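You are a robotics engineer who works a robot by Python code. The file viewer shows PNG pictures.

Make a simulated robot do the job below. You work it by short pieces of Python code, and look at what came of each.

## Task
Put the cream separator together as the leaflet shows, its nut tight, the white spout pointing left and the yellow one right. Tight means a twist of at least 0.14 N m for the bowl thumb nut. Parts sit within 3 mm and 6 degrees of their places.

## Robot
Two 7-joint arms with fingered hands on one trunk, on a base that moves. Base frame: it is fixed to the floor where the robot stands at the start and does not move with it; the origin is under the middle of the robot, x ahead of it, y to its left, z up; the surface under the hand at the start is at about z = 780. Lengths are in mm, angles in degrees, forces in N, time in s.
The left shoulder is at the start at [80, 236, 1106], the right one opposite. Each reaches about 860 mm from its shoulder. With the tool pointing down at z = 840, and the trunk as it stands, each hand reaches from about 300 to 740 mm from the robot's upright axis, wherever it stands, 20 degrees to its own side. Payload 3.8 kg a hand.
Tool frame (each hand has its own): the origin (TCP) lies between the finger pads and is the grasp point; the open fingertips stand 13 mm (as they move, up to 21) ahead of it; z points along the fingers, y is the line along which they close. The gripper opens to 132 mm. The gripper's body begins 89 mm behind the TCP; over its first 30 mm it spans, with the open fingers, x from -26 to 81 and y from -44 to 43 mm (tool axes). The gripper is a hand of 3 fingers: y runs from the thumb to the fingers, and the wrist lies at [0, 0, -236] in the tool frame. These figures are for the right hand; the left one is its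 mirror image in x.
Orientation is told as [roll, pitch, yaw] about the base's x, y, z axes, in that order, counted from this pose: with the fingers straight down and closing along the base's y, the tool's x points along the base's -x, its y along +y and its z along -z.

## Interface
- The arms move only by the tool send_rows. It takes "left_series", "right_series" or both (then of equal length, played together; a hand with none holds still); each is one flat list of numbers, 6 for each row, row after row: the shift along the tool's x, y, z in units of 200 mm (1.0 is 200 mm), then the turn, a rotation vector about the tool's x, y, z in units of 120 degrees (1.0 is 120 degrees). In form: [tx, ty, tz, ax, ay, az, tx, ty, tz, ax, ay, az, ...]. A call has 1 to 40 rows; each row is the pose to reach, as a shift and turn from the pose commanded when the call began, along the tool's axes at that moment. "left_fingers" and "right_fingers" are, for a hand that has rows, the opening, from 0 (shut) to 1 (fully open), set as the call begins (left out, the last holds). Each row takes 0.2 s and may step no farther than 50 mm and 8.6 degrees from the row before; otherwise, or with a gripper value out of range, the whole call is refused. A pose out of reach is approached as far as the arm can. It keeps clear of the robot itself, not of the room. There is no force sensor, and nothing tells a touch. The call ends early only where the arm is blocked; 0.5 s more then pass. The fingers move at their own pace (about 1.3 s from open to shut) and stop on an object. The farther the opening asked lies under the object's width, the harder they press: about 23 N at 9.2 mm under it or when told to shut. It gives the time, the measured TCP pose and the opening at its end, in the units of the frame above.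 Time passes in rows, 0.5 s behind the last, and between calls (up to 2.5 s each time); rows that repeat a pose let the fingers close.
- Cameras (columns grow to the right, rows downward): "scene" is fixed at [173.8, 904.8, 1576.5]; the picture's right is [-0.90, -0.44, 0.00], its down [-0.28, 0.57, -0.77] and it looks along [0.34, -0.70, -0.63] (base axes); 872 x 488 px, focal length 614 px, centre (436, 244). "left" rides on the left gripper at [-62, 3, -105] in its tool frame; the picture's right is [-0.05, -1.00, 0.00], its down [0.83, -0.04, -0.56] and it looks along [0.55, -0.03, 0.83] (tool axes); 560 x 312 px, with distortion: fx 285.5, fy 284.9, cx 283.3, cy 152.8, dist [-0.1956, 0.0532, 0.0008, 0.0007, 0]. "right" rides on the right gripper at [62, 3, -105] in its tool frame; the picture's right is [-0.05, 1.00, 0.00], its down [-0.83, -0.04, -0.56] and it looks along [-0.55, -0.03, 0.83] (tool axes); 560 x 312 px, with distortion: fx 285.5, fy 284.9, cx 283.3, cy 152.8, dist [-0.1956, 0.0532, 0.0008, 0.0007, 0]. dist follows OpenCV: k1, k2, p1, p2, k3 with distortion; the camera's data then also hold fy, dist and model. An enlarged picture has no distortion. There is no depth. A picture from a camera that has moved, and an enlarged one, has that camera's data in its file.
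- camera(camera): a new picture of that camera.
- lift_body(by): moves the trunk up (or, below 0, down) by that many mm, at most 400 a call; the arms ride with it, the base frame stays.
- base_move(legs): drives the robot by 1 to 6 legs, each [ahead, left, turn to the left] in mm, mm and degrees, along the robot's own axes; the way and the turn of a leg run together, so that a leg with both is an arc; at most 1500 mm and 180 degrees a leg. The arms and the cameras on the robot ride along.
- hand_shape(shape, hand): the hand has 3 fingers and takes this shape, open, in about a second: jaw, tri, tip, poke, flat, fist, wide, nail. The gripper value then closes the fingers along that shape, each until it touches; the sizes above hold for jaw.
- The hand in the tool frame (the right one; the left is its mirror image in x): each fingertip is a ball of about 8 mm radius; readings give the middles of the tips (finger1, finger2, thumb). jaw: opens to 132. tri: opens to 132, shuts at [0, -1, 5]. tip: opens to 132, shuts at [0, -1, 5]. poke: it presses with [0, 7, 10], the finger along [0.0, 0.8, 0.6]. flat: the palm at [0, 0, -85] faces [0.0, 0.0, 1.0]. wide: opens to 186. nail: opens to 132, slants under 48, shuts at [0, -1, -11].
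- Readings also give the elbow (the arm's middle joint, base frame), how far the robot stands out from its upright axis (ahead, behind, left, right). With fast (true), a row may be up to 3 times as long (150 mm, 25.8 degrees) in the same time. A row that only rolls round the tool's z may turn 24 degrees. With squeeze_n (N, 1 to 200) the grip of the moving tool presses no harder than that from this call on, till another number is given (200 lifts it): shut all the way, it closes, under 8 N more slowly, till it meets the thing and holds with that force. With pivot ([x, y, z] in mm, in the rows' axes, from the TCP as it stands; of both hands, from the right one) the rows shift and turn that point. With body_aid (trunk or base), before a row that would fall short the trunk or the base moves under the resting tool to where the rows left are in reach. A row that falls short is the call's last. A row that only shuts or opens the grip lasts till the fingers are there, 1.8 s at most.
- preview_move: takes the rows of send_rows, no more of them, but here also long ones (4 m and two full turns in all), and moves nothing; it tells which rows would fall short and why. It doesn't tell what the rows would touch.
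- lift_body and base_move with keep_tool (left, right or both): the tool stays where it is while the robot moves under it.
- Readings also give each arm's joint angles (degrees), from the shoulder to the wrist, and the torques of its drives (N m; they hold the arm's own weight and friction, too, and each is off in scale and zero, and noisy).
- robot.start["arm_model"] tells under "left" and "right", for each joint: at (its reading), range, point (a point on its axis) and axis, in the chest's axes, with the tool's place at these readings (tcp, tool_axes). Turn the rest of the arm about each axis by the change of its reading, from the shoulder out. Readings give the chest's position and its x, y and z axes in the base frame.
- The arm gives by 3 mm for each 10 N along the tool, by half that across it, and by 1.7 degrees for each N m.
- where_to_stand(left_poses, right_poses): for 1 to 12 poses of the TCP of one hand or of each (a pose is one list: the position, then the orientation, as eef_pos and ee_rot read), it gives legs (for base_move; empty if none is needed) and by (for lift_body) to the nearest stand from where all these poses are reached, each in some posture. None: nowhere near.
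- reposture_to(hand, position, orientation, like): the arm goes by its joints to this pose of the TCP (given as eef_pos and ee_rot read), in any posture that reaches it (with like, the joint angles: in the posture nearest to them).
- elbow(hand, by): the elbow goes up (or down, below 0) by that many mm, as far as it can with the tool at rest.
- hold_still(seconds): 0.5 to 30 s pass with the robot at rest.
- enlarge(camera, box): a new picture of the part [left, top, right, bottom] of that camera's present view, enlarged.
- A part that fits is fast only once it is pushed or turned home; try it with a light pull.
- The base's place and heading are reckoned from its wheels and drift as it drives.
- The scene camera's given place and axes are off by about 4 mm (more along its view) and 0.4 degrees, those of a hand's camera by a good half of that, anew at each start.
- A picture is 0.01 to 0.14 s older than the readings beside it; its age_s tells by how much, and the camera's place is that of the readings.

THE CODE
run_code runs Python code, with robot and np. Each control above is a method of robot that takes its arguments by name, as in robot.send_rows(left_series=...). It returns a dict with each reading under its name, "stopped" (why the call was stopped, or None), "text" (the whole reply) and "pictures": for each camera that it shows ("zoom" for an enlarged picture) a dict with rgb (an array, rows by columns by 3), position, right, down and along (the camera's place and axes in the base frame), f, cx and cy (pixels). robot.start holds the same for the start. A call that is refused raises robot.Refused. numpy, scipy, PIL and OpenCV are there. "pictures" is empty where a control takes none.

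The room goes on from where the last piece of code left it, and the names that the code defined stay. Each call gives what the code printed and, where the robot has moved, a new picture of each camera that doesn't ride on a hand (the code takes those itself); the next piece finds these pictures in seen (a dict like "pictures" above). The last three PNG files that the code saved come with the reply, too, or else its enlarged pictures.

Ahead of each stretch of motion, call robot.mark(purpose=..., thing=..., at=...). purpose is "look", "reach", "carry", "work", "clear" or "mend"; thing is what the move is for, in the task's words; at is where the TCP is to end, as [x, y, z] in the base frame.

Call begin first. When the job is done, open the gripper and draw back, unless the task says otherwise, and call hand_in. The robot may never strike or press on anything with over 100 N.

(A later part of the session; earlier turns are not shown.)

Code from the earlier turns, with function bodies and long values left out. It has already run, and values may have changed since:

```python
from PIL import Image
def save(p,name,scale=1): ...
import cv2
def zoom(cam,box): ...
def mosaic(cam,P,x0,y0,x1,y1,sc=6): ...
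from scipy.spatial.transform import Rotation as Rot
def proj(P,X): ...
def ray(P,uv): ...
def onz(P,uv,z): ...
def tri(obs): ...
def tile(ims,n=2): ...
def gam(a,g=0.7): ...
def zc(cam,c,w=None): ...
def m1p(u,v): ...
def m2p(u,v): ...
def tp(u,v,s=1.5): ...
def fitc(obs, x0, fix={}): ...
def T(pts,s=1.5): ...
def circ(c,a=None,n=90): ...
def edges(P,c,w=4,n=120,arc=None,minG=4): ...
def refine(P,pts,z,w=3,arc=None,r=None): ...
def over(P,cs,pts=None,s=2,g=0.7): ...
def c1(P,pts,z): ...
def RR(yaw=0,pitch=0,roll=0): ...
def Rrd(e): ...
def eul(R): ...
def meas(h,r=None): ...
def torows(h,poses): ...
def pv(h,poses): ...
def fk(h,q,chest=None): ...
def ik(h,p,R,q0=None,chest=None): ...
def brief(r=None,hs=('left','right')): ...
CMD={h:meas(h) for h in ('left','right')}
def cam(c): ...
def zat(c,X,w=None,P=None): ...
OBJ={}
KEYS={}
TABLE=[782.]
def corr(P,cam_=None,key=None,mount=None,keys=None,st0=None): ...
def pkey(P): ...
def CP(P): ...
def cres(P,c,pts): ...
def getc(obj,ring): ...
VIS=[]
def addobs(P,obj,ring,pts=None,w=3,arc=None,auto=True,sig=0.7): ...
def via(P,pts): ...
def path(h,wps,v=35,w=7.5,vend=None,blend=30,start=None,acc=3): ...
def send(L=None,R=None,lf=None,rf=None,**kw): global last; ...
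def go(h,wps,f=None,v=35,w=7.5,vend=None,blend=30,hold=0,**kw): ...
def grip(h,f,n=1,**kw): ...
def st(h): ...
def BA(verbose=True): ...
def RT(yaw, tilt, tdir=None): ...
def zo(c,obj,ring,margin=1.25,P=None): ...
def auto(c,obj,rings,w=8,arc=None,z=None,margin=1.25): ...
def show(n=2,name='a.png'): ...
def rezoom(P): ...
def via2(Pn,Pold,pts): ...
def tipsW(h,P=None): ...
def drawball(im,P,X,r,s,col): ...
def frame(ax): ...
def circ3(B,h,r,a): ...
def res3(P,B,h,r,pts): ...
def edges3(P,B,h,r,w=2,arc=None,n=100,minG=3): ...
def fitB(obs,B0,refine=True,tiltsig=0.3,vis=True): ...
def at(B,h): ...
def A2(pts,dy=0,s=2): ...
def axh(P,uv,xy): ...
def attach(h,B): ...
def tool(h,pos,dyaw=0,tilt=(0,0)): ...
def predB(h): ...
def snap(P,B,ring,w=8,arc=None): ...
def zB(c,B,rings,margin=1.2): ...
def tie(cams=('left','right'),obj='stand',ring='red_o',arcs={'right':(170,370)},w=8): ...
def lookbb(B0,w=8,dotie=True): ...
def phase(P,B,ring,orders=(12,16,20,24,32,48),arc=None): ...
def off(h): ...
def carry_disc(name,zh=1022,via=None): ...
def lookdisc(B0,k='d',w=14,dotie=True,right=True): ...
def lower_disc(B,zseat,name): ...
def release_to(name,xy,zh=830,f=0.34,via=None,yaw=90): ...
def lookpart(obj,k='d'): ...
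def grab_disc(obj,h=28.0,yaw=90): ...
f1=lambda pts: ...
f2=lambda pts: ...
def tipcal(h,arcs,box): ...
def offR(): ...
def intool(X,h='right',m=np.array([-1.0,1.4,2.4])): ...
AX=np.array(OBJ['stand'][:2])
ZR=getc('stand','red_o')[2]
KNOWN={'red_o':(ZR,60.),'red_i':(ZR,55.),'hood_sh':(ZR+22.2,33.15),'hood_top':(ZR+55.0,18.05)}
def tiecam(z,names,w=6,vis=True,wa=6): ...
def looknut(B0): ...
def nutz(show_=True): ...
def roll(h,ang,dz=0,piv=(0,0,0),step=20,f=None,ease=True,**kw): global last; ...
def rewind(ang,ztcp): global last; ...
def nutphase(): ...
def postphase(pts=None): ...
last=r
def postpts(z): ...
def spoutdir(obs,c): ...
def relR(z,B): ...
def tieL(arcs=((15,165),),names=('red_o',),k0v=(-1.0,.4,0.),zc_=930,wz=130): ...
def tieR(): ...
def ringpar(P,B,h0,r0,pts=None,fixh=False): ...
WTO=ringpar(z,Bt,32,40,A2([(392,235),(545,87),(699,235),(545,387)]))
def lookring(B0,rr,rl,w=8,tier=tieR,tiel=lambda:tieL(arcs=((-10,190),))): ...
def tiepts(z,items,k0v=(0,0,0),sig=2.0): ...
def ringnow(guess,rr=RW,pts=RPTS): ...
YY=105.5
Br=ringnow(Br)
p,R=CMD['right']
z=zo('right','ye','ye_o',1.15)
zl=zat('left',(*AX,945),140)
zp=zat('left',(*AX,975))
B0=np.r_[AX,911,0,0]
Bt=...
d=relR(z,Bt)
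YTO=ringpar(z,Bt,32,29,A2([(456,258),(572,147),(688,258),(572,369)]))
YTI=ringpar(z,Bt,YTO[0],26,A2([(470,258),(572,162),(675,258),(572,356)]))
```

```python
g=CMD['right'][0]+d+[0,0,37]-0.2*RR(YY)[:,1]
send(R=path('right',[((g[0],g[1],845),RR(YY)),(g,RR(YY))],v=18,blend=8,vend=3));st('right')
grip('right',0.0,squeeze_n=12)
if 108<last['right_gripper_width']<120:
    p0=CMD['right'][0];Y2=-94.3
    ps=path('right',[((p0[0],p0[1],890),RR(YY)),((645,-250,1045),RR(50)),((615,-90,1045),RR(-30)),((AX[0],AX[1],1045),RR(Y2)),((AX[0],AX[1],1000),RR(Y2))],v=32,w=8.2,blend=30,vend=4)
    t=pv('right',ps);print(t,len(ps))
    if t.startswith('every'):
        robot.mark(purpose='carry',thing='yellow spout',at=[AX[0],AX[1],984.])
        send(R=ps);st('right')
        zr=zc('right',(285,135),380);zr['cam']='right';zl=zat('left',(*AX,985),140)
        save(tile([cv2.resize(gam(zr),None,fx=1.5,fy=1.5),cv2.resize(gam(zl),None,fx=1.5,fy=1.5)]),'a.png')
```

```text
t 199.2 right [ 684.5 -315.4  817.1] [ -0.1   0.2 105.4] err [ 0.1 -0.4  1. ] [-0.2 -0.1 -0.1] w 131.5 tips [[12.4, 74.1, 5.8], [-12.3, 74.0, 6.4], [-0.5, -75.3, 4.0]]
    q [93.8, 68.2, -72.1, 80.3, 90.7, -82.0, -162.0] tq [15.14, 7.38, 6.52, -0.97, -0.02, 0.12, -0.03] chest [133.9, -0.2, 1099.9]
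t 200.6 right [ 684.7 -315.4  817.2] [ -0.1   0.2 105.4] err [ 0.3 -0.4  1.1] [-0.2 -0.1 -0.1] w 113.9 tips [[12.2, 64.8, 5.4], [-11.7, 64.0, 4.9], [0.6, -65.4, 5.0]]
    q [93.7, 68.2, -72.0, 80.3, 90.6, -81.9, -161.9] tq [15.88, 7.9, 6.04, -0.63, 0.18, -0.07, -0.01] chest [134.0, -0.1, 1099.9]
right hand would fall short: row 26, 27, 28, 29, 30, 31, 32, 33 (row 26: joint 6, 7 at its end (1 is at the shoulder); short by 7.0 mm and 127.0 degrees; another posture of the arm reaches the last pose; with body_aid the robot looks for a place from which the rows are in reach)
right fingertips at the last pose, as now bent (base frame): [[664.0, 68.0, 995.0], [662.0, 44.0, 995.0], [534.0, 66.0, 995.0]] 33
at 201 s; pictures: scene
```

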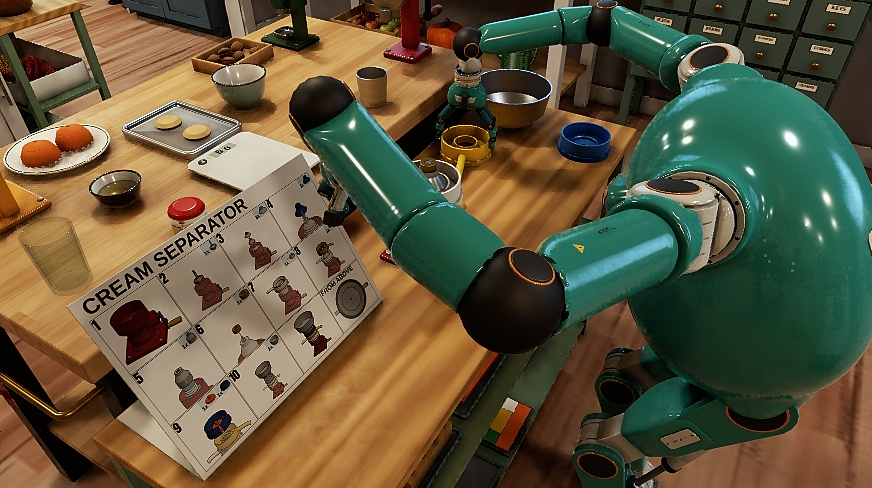

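```python
def torows(h,poses):
    p0,R0_=CMD[h];o=[];prev=np.zeros(3)
    for p,R in poses:
        rv=Rot.from_matrix(R0_.T@R).as_rotvec(degrees=True);n=np.linalg.norm(rv)
        if n>90:
            alt=rv*(n-360)/n
            if np.linalg.norm(alt-prev)<np.linalg.norm(rv-prev): rv=alt
        prev=rv;o+=list(R0_.T@(np.array(p,float)-p0)/200)+list(rv/120)
    return [float(x) for x in o]
t=pv('right',ps);print(t,len(ps))
if t.startswith('every'):
    robot.mark(purpose='carry',thing='yellow spout',at=[AX[0],AX[1],984.])
    send(R=ps);st('right')
    zr=zc('right',(285,135),380);zr['cam']='right';zl=zat('left',(*AX,985),140)
    save(tile([cv2.resize(gam(zr),None,fx=1.5,fy=1.5),cv2.resize(gam(zl),None,fx=1.5,fy=1.5)]),'a.png')
```

```text
every row is in reach
right fingertips at the last pose, as now bent (base frame): [[664.0, 68.0, 995.0], [662.0, 44.0, 995.0], [534.0, 66.0, 995.0]] 33
t 207.7 right [597.1  60.4 996.7] [  0.1   0.1 -94.3] err [-3.2 -0.6 -3.3] [ 0.1 -0.1 -0. ] w 112.7 tips [[12.2, 64.8, 5.4], [-11.7, 64.0, 4.9], [-0.6, -66.6, 4.0]]
    q [130.7, 31.2, -81.3, 76.3, 108.9, -91.2, 77.7] tq [17.85, 6.47, 6.29, -2.25, 0.01, 0.14, 0.02] chest [134.3, -0.7, 1101.5]
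at 208 s; pictures: scene, a.png
```

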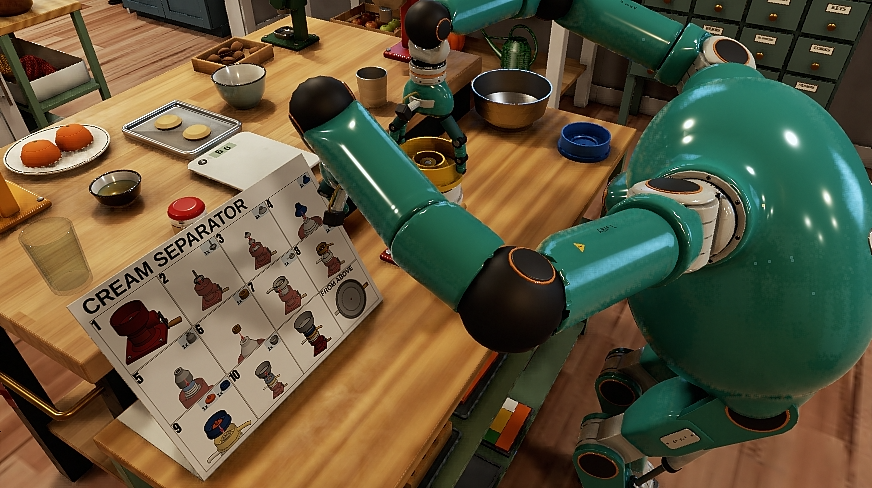

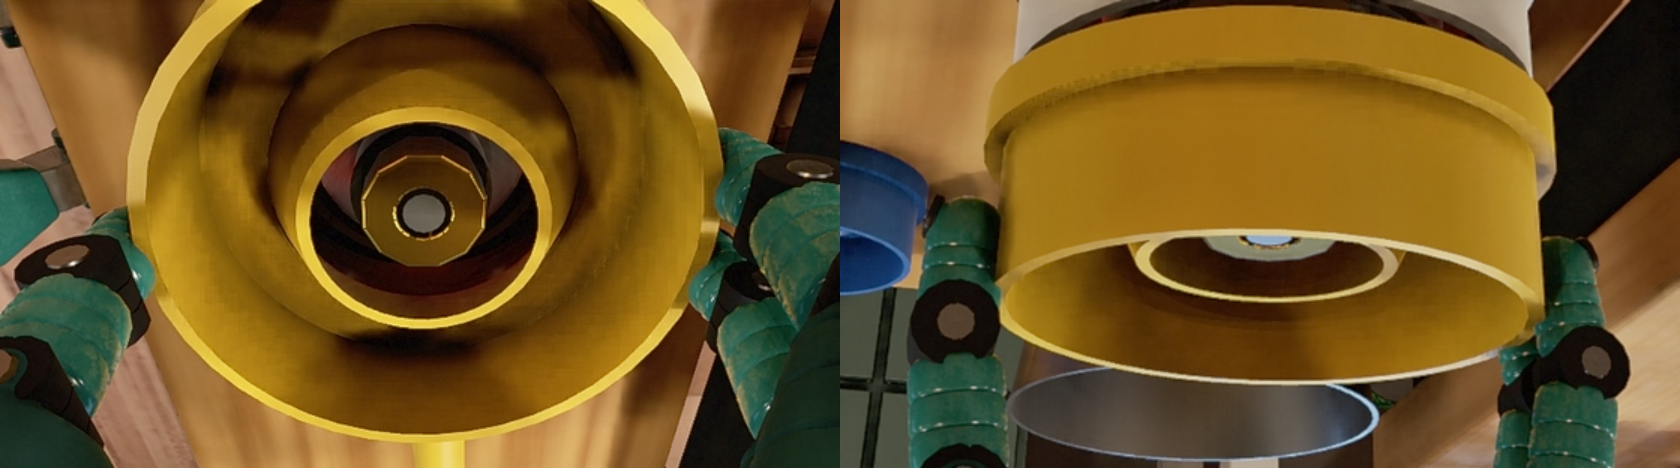

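```python
import inspect
RY=[(44,60),YTO,YTI]
YP=[T([(127,200),(155,80),(205,355),(430,443),(645,355),(722,190),(680,50)]),T([(296,215),(425,107),(553,212),(425,328)]),T([(310,215),(425,122),(539,212),(425,318)])]
print(predB('right'))
Br=ringnow(np.r_[AX,962,0,0],rr=RY,pts=YP)
print(Br)
zr=zc('right',(285,135),380);zr['cam']='right'
show(2)
print(st('right'))
```

```text
[600.5  60.9 963.4   0.   -0. ]
key right [ 0.8  1.9 -0.5]
B [600.2  60.4 960.3] tilt deg [-0.1 -1.9] res [(76, 0.23), (98, 0.24), (100, 0.24)]
top [ 600.    59.  1004.3]
[600.2  60.4 960.3  -0.   -0. ]
t 207.7 right [597.1  60.4 996.7] [  0.1   0.1 -94.3] err [-3.2 -0.6 -3.3] [ 0.1 -0.1 -0. ] w 112.7 tips [[12.2, 64.8, 5.4], [-11.7, 64.0, 4.9], [-0.6, -66.6, 4.0]]
    q [130.7, 31.2, -81.3, 76.3, 108.9, -91.2, 77.7] tq [17.85, 6.47, 6.29, -2.25, 0.01, 0.14, 0.02] chest [134.3, -0.7, 1101.5]
None
at 208 s; pictures: a.png
```

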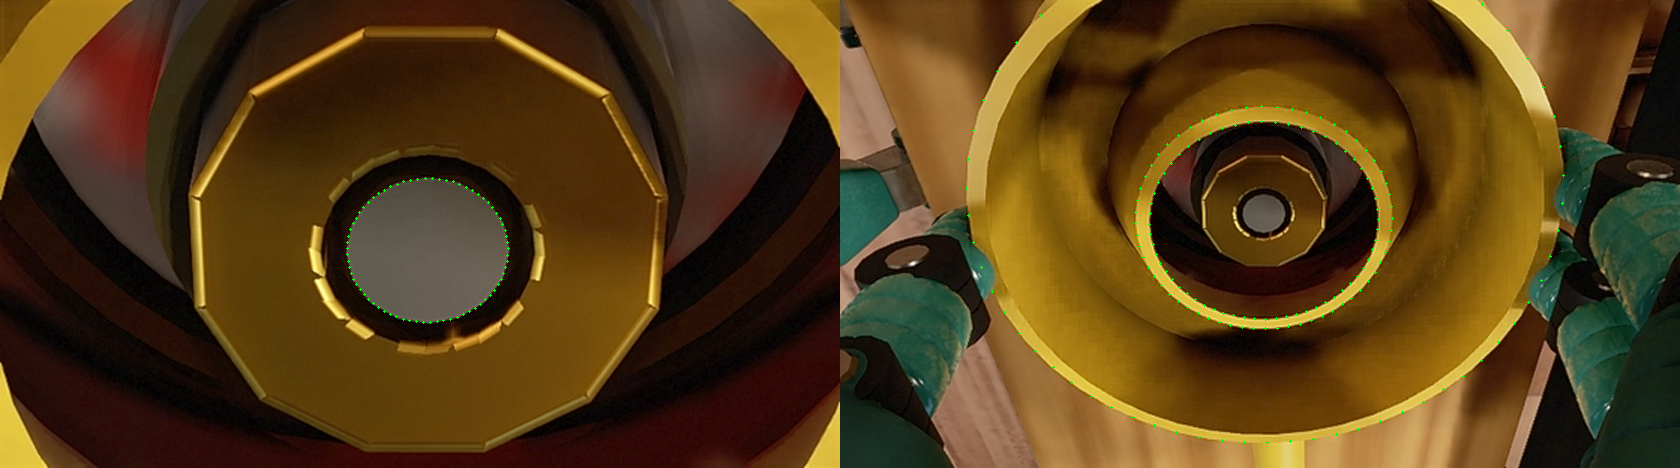

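```python
attach('right',Br)
tp=tool('right',[600.55,61.3,957.0])
print(tp[0], np.round(tp[1],3))
from scipy.spatial.transform import Rotation as Rot
print(np.degrees(Rot.from_matrix(tp[1]@CMD['right'][1].T).as_rotvec()))
zl=zat('left',np.r_[AX,965],260)
print(zl['rgb'].shape)
import PIL.Image as Im
Im.fromarray(gam(zl['rgb']) if 'gam' in globals() else zl['rgb']).resize((zl['rgb'].shape[1]*2,zl['rgb'].shape[0]*2),Im.LANCZOS).save('a.png')
print(phase(zr,Br,(44,60),(40,)))
```

```text
[600.8  63.2 996.6] [[ 0.1  1.  -0. ]
 [ 1.  -0.1 -0. ]
 [-0.  -0.  -1. ]]
[-1.9  0.1 -0. ]
(312, 560, 3)
{40: (0.074, -3.7)}
at 208 s; pictures: a.png
```

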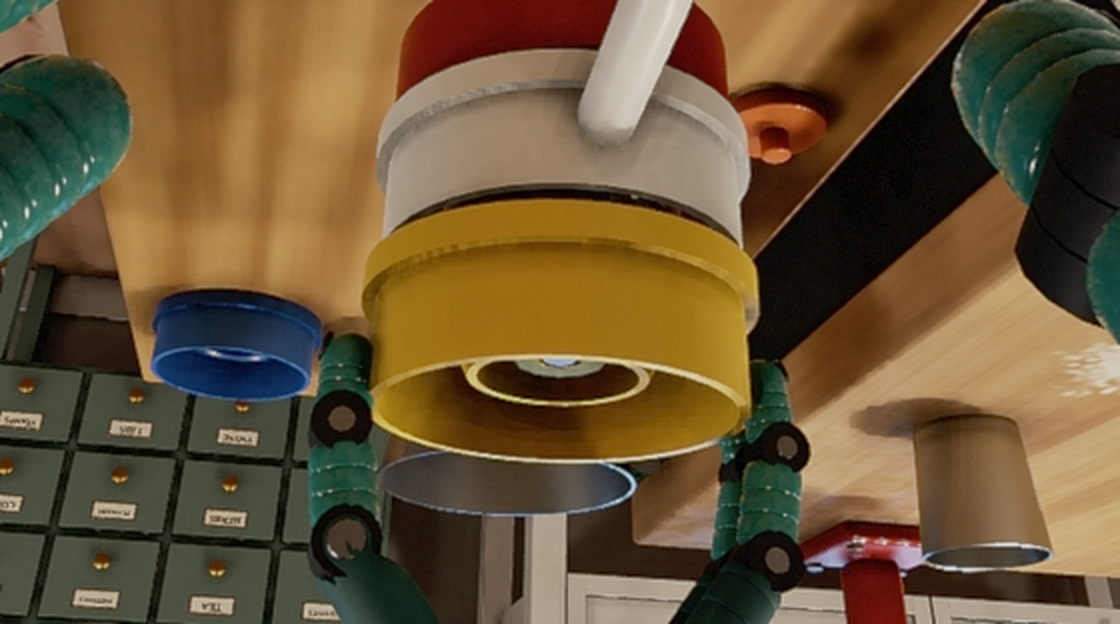

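```python
C=[600.55,61.3]
robot.mark(purpose='carry',thing='yellow spout',at=[600.8,63.2,984.0])
w1=tool('right',[*C,957.0]);w2=tool('right',[*C,950.5])
go('right',[w1,w2],v=2.2,w=1.0,blend=1)
st('right')
zl=zat('left',np.r_[AX,965],260)
zr=zc('right',(285,135),380);zr['cam']='right'
save(tile([zl['rgb'],zr['rgb']],2),'a.png') if False else None
Im.fromarray(np.hstack([zl['rgb'],zr['rgb']])).resize((1680,468),Im.LANCZOS).save('a.png')
```

```text
t 209.4 right [600.4  64.4 989.9] [  0.4  -1.6 -94.3] err [-0.4  1.2 -0.2] [ 0.2 -0.4  0. ] w 112.6 tips [[12.2, 64.8, 5.4], [-11.7, 64.0, 4.9], [-0.6, -66.6, 4.0]]
    q [130.6, 29.3, -82.1, 74.6, 108.2, -91.9, 77.6] tq [17.85, 6.75, 5.97, -2.16, -0.02, 0.12, -0.06] chest [134.3, -0.7, 1101.5]
t 209.4 right [600.4  64.4 989.9] [  0.4  -1.6 -94.3] err [-0.4  1.2 -0.2] [ 0.2 -0.4  0. ] w 112.6 tips [[12.2, 64.8, 5.4], [-11.7, 64.0, 4.9], [-0.6, -66.6, 4.0]]
    q [130.6, 29.3, -82.1, 74.6, 108.2, -91.9, 77.6] tq [17.85, 6.75, 5.97, -2.16, -0.02, 0.12, -0.06] chest [134.3, -0.7, 1101.5]
at 209 s; pictures: scene, a.png
```

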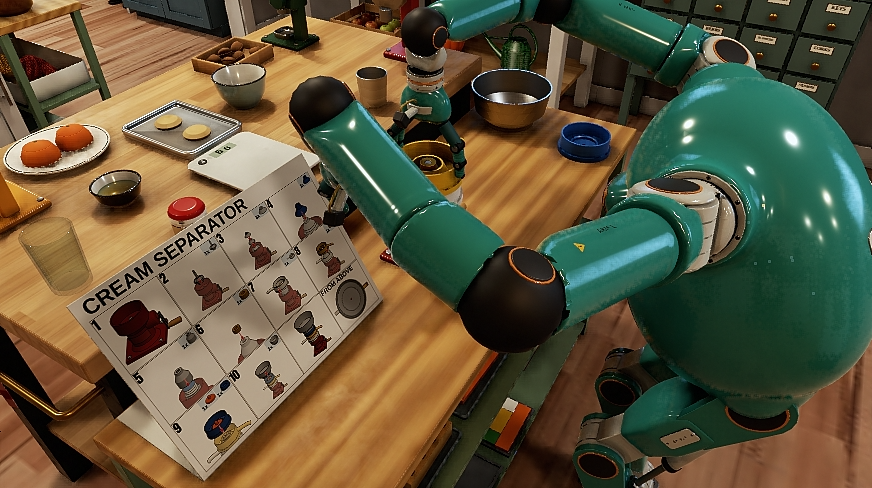

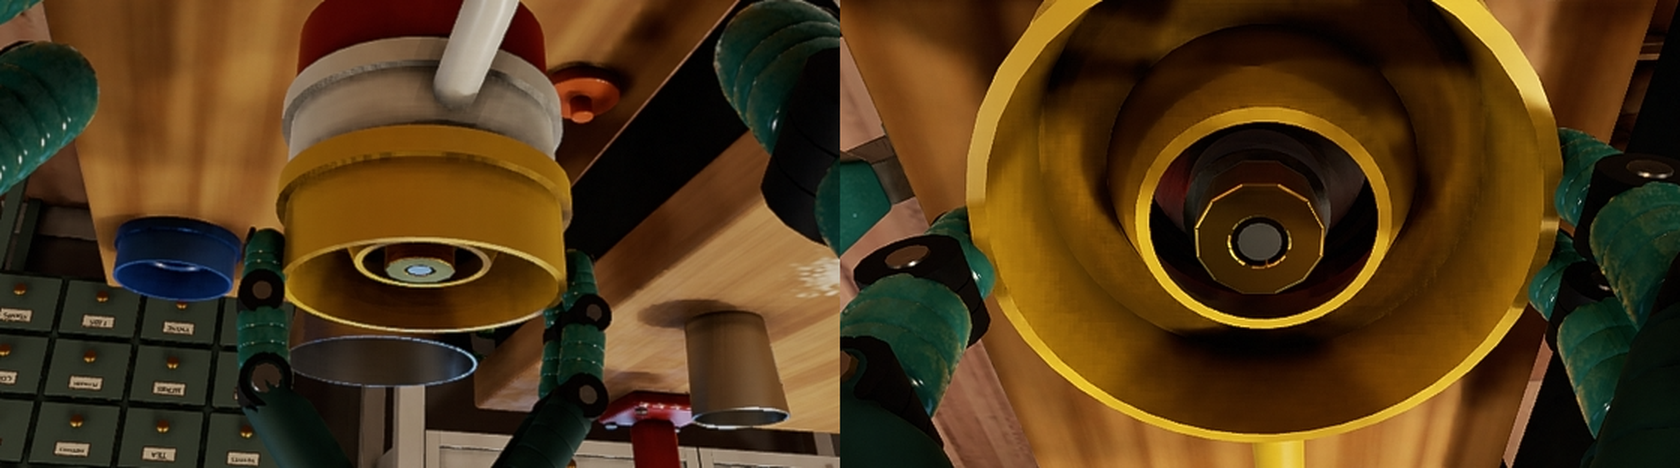

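```python
print(predB('right'))
Br2=ringnow(predB('right'),rr=RY,pts=YP)
show(2)
print(relR(zr,Br2))
```

```text
[600.5  61.3 950.5   0.    0. ]
key right [1.  1.3 0.6]
B [601.6  62.3 952.3] tilt deg [-0.3 -0.2] res [(76, 0.23), (99, 0.24), (100, 0.01)]
top [601.3  62.1 996.3]
[  1.   -1.3 -38.2]
at 209 s; pictures: a.png
```

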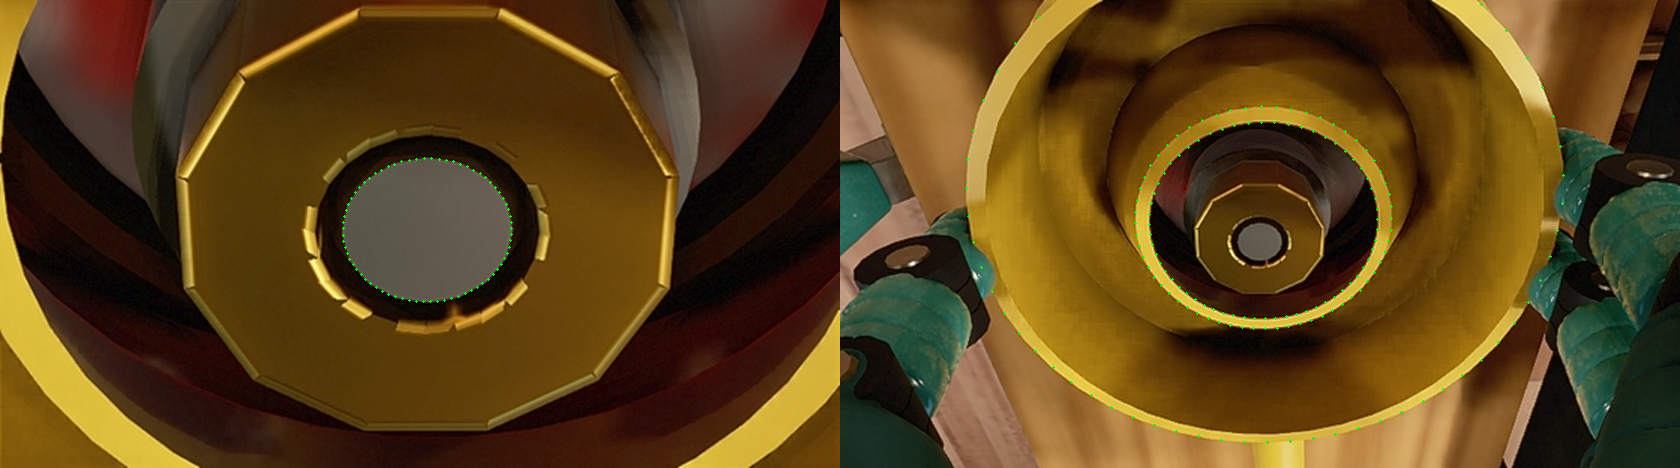

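```python
attach('right',Br2)
C=[600.7,61.4]
w2=tool('right',[*C,944.5])
print(w2[0])
go('right',[w2],v=2.2,w=1.0,blend=1)
zl=zat('left',np.r_[AX,965],260)
zr=zc('right',(285,135),380);zr['cam']='right'
Im.fromarray(np.hstack([zl['rgb'],zr['rgb']])).resize((1680,468),Im.LANCZOS).save('b.png')
Br3=ringnow(predB('right'),rr=RY,pts=YP);print(relR(zr,Br3))
```

```text
[600.2  62.4 982.4]
t 210.8 right [599.4  63.6 984.2] [  0.1  -1.9 -94.2] err [-0.8  1.2  1.8] [ 0.2 -0.4  0.1] w 112.9 tips [[12.2, 64.8, 5.4], [-11.7, 64.0, 4.9], [-0.6, -66.6, 4.0]]
    q [130.7, 29.2, -83.4, 75.0, 108.9, -90.9, 77.6] tq [14.75, 4.39, 4.53, -2.15, 0.18, 0.18, 0.05] chest [133.2, -0.6, 1101.4]
key right [1.  1.4 0.7]
B [599.9  61.9 947.6] tilt deg [-0.1  0.2] res [(79, 0.16), (98, 0.22), (100, 0.05)]
top [599.8  62.1 991.6]
[  1.   -1.3 -37.7]
at 211 s; pictures: scene, b.png
```

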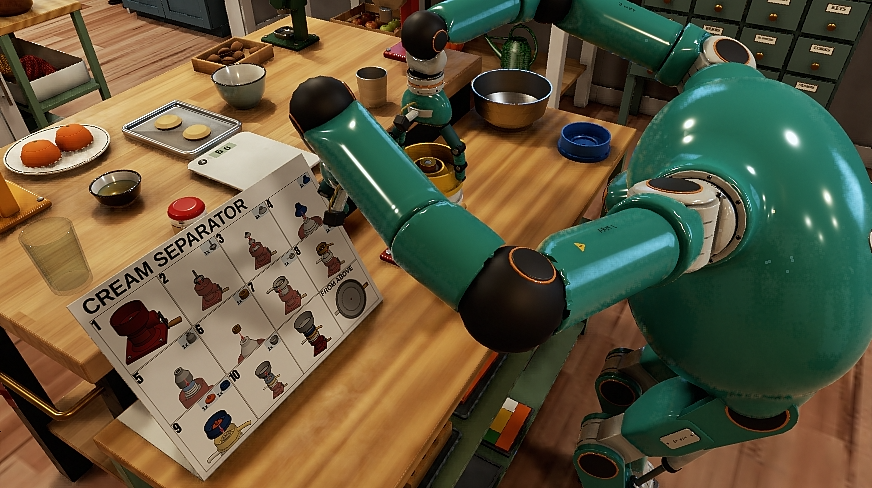

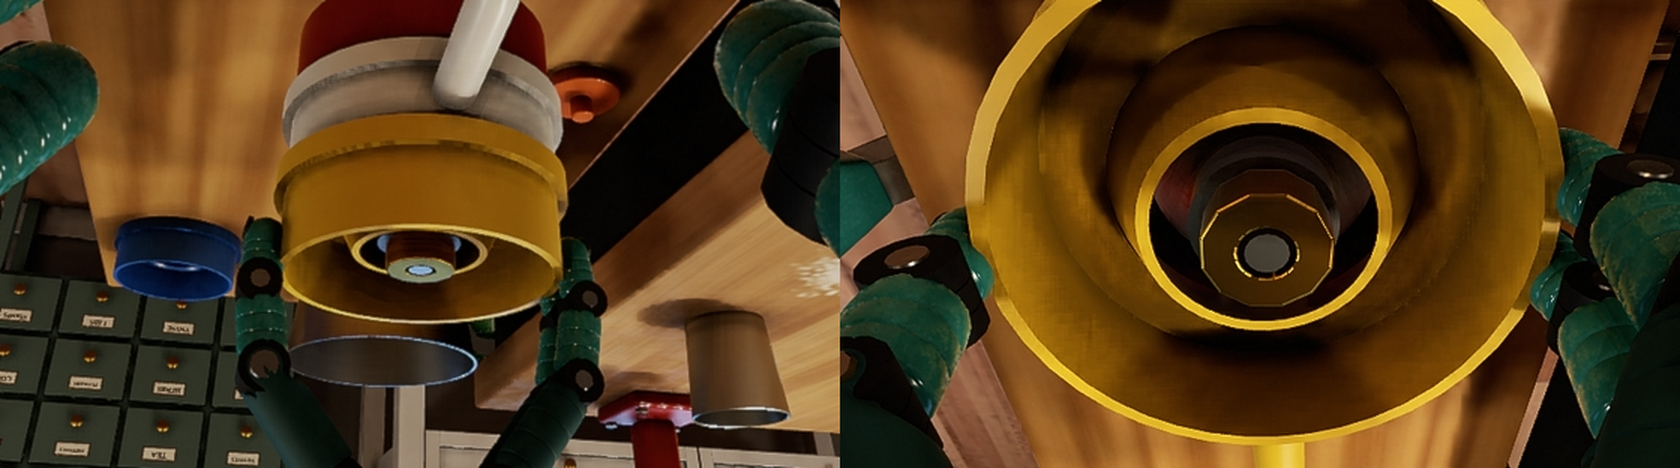

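```python
p0,R0=CMD['right']
robot.mark(purpose='clear',thing='yellow spout',at=[600.5,62,1030])
grip_pose=(p0+[0.4,-0.4,2.0],R0)
send(R=[grip_pose,grip_pose,grip_pose],rf=1.0)
st('right')
Rd=RR(-94.3,0,0)
go('right',[(np.r_[600.5,62,1032],Rd)],v=22)
zr=zc('right',(285,135),380);zr['cam']='right'
zl=zat('left',np.r_[AX,965],260)
zf=zat('right',np.r_[741,-95,790],90); zfl=zat('left',np.r_[741,-95,790],90)
Im.fromarray(np.vstack([np.hstack([zl['rgb'],zr['rgb']]),np.hstack([zf['rgb'],zfl['rgb']])])).resize((1680,936),Im.LANCZOS).save('b.png')
print(OBJ['ch'],OBJ['fl'],OBJ['tank'])
```

```text
t 211.9 right [599.5  61.5 984.1] [ -0.1  -2.  -94.4] err [-1.1 -0.5 -0.3] [ 0.1 -0.2 -0.1] w 131.6 tips [[12.3, 74.2, 4.3], [-12.0, 73.7, 4.6], [-0.5, -76.5, 4.3]]
    q [130.6, 29.2, -83.5, 74.9, 109.0, -91.0, 77.4] tq [17.58, 5.62, 5.59, -2.78, 0.03, 0.06, -0.05] chest [133.4, -0.6, 1101.3]
t 213.3 right [ 599.1   59.8 1033.6] [ -0.1   0.1 -94.3] err [-1.4 -2.2  1.6] [0.1 0.1 0. ] w 131.7 tips [[12.3, 74.2, 4.3], [-12.0, 73.7, 4.6], [0.4, -74.6, 3.9]]
    q [133.5, 30.9, -79.9, 72.8, 111.2, -94.7, 76.0] tq [16.92, 6.05, 5.61, -2.48, 0.08, 0.15, -0.03] chest [133.5, -0.8, 1101.3]
[np.float64(426.1176069419937), np.float64(-456.23198333742505), None] [740, -95, None] [np.float64(646.2413922666694), np.float64(-514.8210122934019), None]
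at 213 s; pictures: scene, b.png
```

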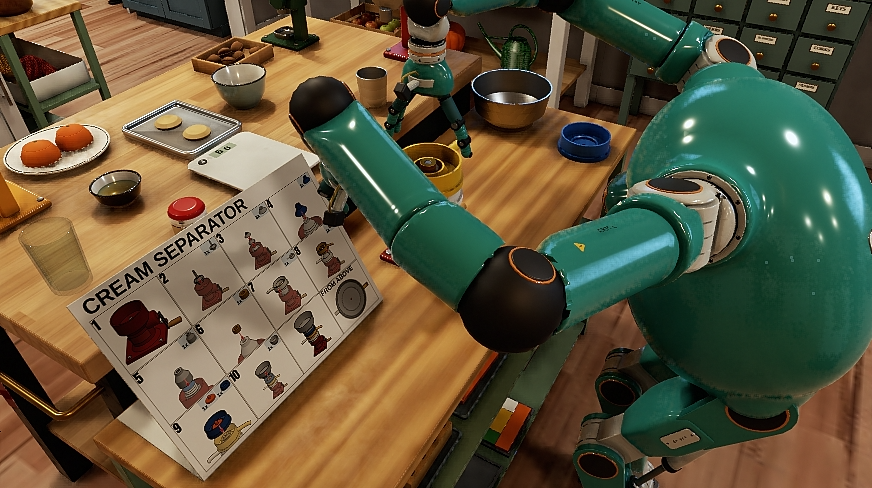

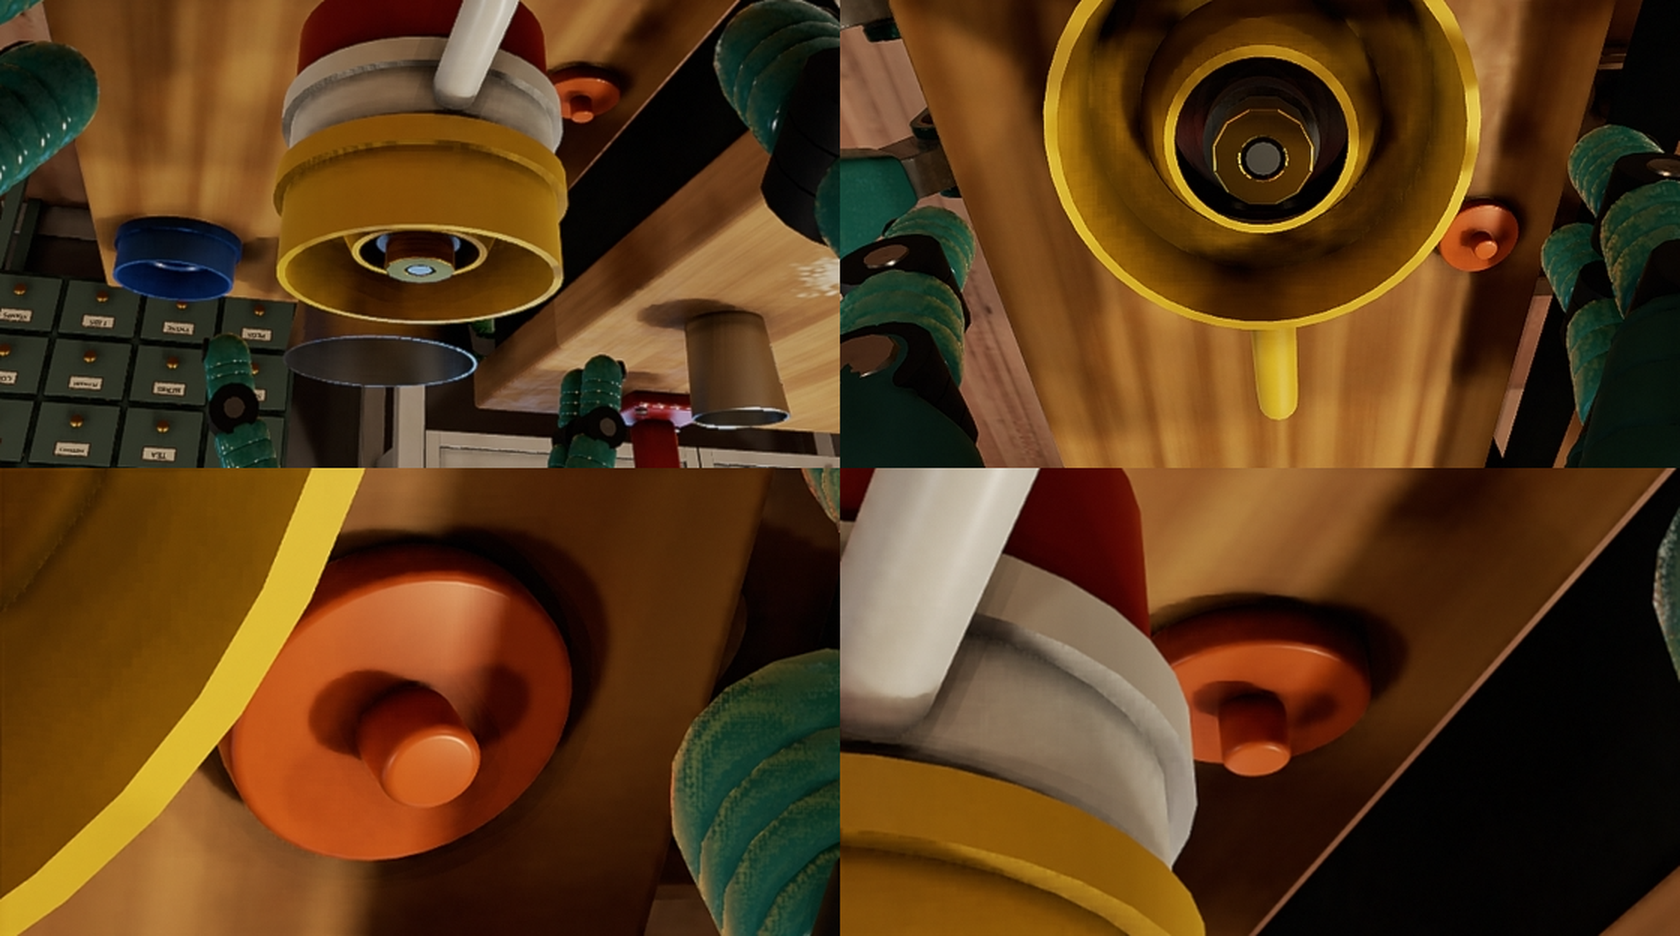

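```python
zf['cam']='right';zfl['cam']='left';zl['cam']='left'
YP2=[T([(205,130),(260,255),(425,328),(590,255),(641,110),(603,5),(240,15)]),T([(324,140),(424,45),(523,140),(424,232)]),T([(336,140),(424,57),(511,140),(424,222)])]
Bye=ringnow(np.r_[AX,947,0,0],rr=RY,pts=YP2)
print(phase(zr,Bye,(44,60),(40,)))
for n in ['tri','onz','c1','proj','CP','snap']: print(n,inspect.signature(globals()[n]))
a=T([(430,302)])[0];b=T([(417,291)])[0]
try: print(tri([(zf,a),(zfl,b)]))
except Exception as e: print('tri',e)
show(2)
```

```text
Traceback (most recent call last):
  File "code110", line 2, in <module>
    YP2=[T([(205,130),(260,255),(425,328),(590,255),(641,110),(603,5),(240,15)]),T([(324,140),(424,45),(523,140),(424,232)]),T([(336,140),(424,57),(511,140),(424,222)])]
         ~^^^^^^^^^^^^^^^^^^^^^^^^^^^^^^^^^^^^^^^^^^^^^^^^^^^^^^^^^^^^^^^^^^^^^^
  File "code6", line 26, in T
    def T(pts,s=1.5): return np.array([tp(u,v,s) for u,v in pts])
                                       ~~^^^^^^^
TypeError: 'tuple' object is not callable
at 213 s; pictures: none, as the robot has not moved
```

```python
def tp(u,v,s=1.5): return np.array([(u%(560*s))/s,(v%(312*s))/s])
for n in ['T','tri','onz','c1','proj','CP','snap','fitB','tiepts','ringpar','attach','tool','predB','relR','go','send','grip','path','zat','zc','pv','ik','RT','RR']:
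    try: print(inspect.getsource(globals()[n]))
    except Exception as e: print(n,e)
```

```text
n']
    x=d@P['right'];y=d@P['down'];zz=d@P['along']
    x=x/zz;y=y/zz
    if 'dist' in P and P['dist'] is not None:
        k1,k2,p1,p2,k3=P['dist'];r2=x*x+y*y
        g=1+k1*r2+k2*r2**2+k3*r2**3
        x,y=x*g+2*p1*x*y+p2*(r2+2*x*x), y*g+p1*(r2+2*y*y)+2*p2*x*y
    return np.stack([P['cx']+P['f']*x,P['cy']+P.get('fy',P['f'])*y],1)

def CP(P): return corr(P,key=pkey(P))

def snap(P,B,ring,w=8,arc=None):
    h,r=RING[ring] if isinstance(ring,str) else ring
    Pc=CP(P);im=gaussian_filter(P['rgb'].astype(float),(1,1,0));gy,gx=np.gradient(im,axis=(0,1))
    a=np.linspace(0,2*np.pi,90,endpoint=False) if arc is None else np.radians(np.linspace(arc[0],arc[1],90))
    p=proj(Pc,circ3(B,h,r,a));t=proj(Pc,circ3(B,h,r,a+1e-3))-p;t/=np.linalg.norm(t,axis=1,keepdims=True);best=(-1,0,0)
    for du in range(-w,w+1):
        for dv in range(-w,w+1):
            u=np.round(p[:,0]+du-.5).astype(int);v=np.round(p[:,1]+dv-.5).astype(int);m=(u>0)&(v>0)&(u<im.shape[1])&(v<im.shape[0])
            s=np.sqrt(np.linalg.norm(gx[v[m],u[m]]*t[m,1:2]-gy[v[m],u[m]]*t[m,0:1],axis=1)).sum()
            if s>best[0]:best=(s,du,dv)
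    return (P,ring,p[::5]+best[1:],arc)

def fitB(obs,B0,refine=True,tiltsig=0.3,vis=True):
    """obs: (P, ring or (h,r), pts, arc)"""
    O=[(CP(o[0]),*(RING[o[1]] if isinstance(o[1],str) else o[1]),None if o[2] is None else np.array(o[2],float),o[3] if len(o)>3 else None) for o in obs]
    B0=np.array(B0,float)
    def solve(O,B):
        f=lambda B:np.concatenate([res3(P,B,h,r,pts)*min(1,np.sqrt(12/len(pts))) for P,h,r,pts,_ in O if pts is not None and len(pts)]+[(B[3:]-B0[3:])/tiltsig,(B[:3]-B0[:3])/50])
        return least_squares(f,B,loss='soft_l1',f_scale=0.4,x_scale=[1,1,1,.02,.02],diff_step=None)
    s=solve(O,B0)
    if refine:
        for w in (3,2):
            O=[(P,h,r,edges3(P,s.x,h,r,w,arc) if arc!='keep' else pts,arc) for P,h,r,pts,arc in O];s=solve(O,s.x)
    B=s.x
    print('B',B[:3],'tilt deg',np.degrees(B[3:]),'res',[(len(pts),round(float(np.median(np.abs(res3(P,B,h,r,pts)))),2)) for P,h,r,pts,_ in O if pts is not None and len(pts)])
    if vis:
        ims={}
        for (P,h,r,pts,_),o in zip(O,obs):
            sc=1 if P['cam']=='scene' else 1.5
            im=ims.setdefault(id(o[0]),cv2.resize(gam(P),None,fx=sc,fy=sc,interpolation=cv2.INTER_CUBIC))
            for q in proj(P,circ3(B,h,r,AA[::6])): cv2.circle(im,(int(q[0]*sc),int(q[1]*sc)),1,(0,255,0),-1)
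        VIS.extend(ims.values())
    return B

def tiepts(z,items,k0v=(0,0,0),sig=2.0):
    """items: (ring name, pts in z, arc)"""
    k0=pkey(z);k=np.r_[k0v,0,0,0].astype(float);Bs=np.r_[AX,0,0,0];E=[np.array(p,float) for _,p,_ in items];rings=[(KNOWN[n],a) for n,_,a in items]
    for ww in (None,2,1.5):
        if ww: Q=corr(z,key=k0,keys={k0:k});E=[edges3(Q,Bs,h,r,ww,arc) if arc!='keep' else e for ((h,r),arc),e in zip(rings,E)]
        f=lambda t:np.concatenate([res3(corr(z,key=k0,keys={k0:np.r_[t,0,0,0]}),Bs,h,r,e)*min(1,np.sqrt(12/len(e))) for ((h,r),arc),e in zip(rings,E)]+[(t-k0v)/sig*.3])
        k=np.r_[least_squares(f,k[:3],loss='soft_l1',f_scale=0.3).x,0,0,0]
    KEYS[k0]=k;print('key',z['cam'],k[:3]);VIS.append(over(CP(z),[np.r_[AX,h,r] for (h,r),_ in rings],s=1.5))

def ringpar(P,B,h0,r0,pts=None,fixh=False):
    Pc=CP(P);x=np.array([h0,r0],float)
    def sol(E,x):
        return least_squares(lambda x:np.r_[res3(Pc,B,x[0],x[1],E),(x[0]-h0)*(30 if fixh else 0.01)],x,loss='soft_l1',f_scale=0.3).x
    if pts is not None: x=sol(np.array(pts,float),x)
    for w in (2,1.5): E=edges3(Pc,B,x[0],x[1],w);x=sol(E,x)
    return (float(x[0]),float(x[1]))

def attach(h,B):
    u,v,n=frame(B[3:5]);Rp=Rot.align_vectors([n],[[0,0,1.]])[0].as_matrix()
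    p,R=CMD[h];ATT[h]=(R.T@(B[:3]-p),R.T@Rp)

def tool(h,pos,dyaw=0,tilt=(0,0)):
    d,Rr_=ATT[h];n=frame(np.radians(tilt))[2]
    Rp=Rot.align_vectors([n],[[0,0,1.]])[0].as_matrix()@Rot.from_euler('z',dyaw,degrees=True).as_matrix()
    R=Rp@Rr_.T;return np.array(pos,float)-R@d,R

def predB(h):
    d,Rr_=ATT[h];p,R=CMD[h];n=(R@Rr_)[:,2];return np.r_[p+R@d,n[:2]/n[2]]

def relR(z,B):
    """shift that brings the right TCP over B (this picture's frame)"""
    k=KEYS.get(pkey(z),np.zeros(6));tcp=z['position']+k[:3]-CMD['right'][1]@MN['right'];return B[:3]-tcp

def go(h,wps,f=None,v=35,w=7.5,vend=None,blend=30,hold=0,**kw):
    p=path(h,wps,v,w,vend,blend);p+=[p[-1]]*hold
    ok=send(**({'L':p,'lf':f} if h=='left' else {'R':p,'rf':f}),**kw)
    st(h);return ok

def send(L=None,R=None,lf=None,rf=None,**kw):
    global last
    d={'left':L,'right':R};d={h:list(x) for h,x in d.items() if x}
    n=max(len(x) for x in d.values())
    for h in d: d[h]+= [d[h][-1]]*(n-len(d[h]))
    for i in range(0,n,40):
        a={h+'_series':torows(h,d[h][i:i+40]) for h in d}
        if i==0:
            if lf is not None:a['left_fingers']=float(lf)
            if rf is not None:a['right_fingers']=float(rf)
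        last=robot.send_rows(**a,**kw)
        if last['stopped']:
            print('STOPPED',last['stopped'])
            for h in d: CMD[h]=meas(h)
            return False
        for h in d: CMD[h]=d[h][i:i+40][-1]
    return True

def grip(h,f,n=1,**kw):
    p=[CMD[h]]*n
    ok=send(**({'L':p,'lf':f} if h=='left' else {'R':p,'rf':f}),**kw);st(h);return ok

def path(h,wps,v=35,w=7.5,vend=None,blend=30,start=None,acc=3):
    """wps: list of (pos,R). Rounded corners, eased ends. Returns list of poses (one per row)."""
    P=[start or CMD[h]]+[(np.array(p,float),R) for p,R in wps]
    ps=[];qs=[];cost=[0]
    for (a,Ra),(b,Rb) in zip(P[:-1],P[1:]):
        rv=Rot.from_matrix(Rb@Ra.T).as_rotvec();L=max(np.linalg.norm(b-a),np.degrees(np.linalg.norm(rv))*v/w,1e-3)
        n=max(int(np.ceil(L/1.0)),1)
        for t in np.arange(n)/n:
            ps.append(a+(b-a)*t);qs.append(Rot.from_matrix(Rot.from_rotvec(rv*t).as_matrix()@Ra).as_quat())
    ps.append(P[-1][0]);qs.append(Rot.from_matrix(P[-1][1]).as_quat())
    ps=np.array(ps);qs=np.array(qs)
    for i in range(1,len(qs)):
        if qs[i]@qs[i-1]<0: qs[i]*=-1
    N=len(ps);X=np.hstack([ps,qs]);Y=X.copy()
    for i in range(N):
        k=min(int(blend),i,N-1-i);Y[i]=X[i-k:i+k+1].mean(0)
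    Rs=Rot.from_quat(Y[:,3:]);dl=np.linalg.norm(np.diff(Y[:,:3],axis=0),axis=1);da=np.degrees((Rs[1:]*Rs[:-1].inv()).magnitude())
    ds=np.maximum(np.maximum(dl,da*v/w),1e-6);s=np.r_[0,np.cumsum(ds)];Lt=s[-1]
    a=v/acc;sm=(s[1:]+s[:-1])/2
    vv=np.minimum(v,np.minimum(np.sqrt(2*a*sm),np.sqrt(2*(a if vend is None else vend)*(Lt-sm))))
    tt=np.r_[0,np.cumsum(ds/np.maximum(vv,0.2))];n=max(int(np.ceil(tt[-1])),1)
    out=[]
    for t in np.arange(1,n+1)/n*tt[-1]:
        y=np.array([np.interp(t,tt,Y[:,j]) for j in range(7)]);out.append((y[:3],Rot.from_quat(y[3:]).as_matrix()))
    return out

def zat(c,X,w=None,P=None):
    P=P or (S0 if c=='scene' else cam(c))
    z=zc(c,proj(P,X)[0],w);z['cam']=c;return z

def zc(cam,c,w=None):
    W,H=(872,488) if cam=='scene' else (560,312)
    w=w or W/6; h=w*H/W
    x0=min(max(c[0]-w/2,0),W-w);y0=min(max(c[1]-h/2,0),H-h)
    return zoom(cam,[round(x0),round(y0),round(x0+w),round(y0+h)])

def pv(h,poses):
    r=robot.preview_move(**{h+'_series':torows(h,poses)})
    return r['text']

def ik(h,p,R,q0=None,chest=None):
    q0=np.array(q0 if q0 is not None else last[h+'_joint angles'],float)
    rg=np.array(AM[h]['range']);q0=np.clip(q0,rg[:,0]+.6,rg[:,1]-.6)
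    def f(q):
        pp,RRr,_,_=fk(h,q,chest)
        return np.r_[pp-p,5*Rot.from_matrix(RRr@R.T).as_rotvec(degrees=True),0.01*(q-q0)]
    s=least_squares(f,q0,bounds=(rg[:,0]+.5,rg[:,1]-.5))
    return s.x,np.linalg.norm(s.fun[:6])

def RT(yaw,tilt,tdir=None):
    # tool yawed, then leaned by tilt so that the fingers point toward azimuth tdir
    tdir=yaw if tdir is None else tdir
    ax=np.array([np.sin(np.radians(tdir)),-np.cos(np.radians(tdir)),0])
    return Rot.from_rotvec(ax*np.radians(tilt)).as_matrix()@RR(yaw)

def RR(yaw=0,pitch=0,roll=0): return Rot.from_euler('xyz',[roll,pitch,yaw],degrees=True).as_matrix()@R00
at 213 s; pictures: none, as the robot has not moved
```

```python
zf['cam']='right';zfl['cam']='left';zl['cam']='left'
YP2=[T([(205,130),(260,255),(425,328),(590,255),(641,110),(603,5),(240,15)]),T([(324,140),(424,45),(523,140),(424,232)]),T([(336,140),(424,57),(511,140),(424,222)])]
VIS.clear()
Bye=ringnow(np.r_[AX,947,0,0],rr=RY,pts=YP2)
print(phase(zr,Bye,(44,60),(40,)))
show(2)
```

```text
key right [0.4 2.1 1.1]
B [600.   61.7 947.7] tilt deg [-0.   0.2] res [(73, 0.03), (100, 0.02), (100, 0.01)]
top [599.9  61.8 991.7]
{40: (0.059, -3.7)}
at 213 s; pictures: a.png
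```

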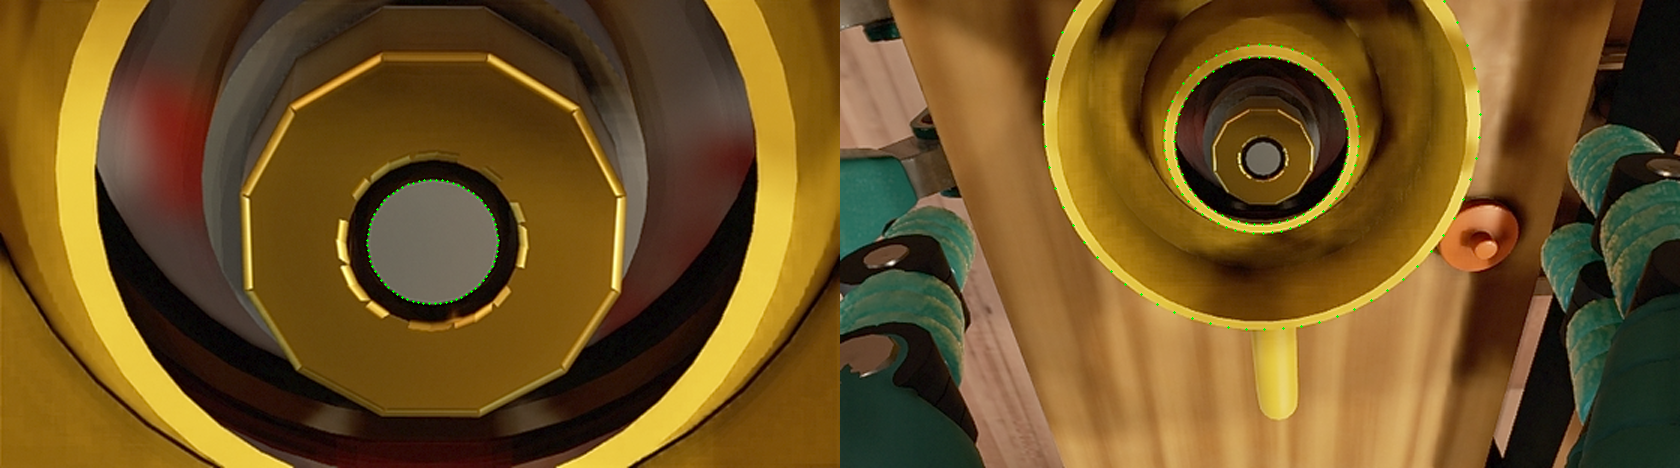

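```python
VIS.clear()
print(pkey(zf) in KEYS, pkey(zfl) in KEYS, KEYS.get(pkey(zfl)))
Xs,r_=tri([(CP(zf),T([(430,302)])),(CP(zfl),T([(417,291)]))]);print(Xs,r_)
for zz in (788,790,792):
    print(zz,c1(CP(zf),T([(571,212),(450,97),(330,137),(232,262),(370,392),(500,337)]),zz), c1(CP(zfl),T([(529,235),(420,172),(350,185),(500,270),(370,295)]),zz))
print(c1(CP(zf),T([(383,302),(480,297),(430,267),(430,339)]),Xs[2]))
# yellow vs white in the left picture
Bw=fitB([(zl,(44,60),T([(279,278),(420,226),(564,283),(420,324)]))],np.r_[600,61.7,947,0,0],tiltsig=0.01)
show(2)
```

```text
True False None
[741.4 -99.4 802.9] [np.float64(0.5683225705524689), np.float64(0.5683225705526868)]
788 (array([740.7, -98.6, 788. ,  27.8]), np.float64(0.6740178488751956)) (array([741.4, -99.3, 788. ,  28.3]), np.float64(0.17596799783684616))
790 (array([739.9, -97.3, 790. ,  27.6]), np.float64(0.6700609330304821)) (array([740.3, -96.2, 790. ,  28.2]), np.float64(0.17486466857326144))
792 (array([739.1, -96. , 792. ,  27.5]), np.float64(0.6661060007539041)) (array([739.1, -93.1, 792. ,  28. ]), np.float64(0.17376203599763101))
(array([741. , -99.6, 802.9,   7.4]), np.float64(0.402745962576032))
B [601.4  60.  946.8] tilt deg [ 0.2 -0.7] res [(73, 0.33)]
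at 213 s; pictures: a.png
```

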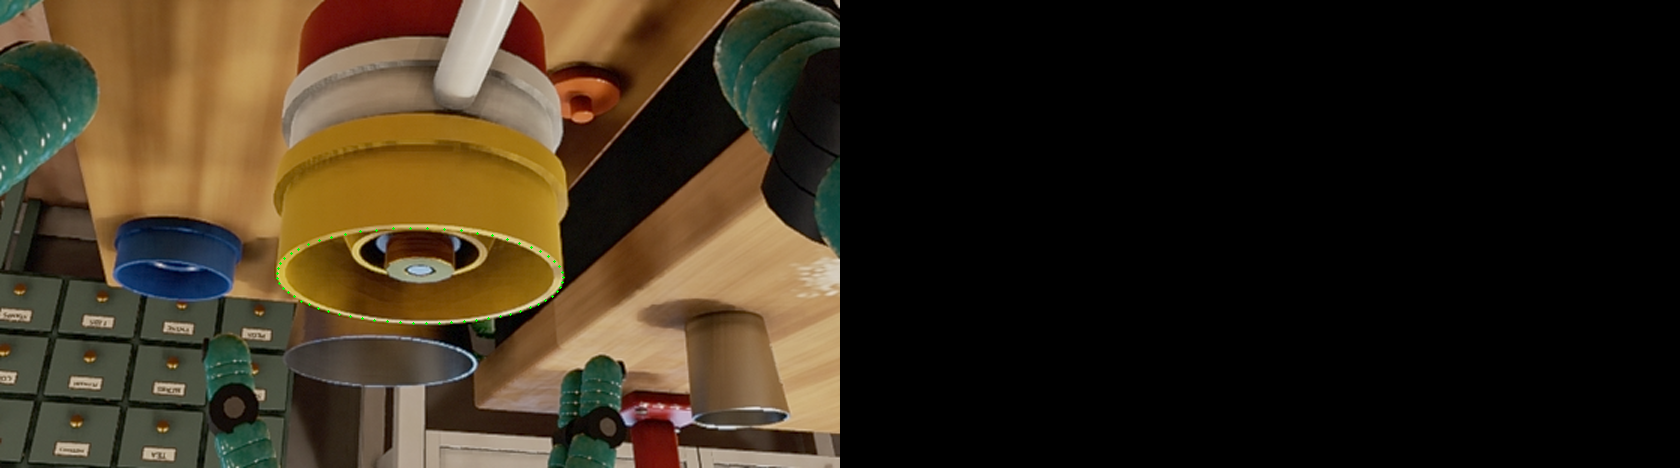

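```python
OBJ['fl']=[741.2,-99.4,None]
Rd=RR(-94.3)
wps=[(np.r_[560,-60,1035],Rd),(np.r_[426.1,-456.3,930],Rd),(np.r_[426.1,-456.3,868],Rd)]
pp=path('right',wps,v=42,blend=50)
print(len(pp),pv('right',pp)[:300])
robot.mark(purpose='reach',thing='blue float chamber',at=[426.1,-456.3,815.6])
go('right',wps,v=42,blend=50,f=1.0)
zr=zat('right',np.r_[426.1,-456.3,812],330)
Im.fromarray(gam(zr)).resize((1120,624),Image.LANCZOS if 'Image' in globals() else Im.LANCZOS).save('b.png')
```

```text
18 every row is in reach
right fingertips at the last pose, as now bent (base frame): [[500.0, -450.0, 863.0], [498.0, -474.0, 863.0], [351.0, -451.0, 864.0]]
t 217.2 right [ 423.2 -457.1  867. ] [  0.3  -0.1 -94.3] err [-2.9 -0.8 -1. ] [-0.1 -0.3  0. ] w 131.7 tips [[12.3, 74.2, 4.3], [-12.0, 73.7, 4.6], [0.4, -74.6, 3.9]]
    q [105.0, 124.1, -97.1, 127.6, 97.4, -70.0, 28.4] tq [3.7, 3.07, 5.2, -1.62, 0.03, 0.12, 0.06] chest [133.6, -0.7, 1101.1]
at 217 s; pictures: scene, b.png
```

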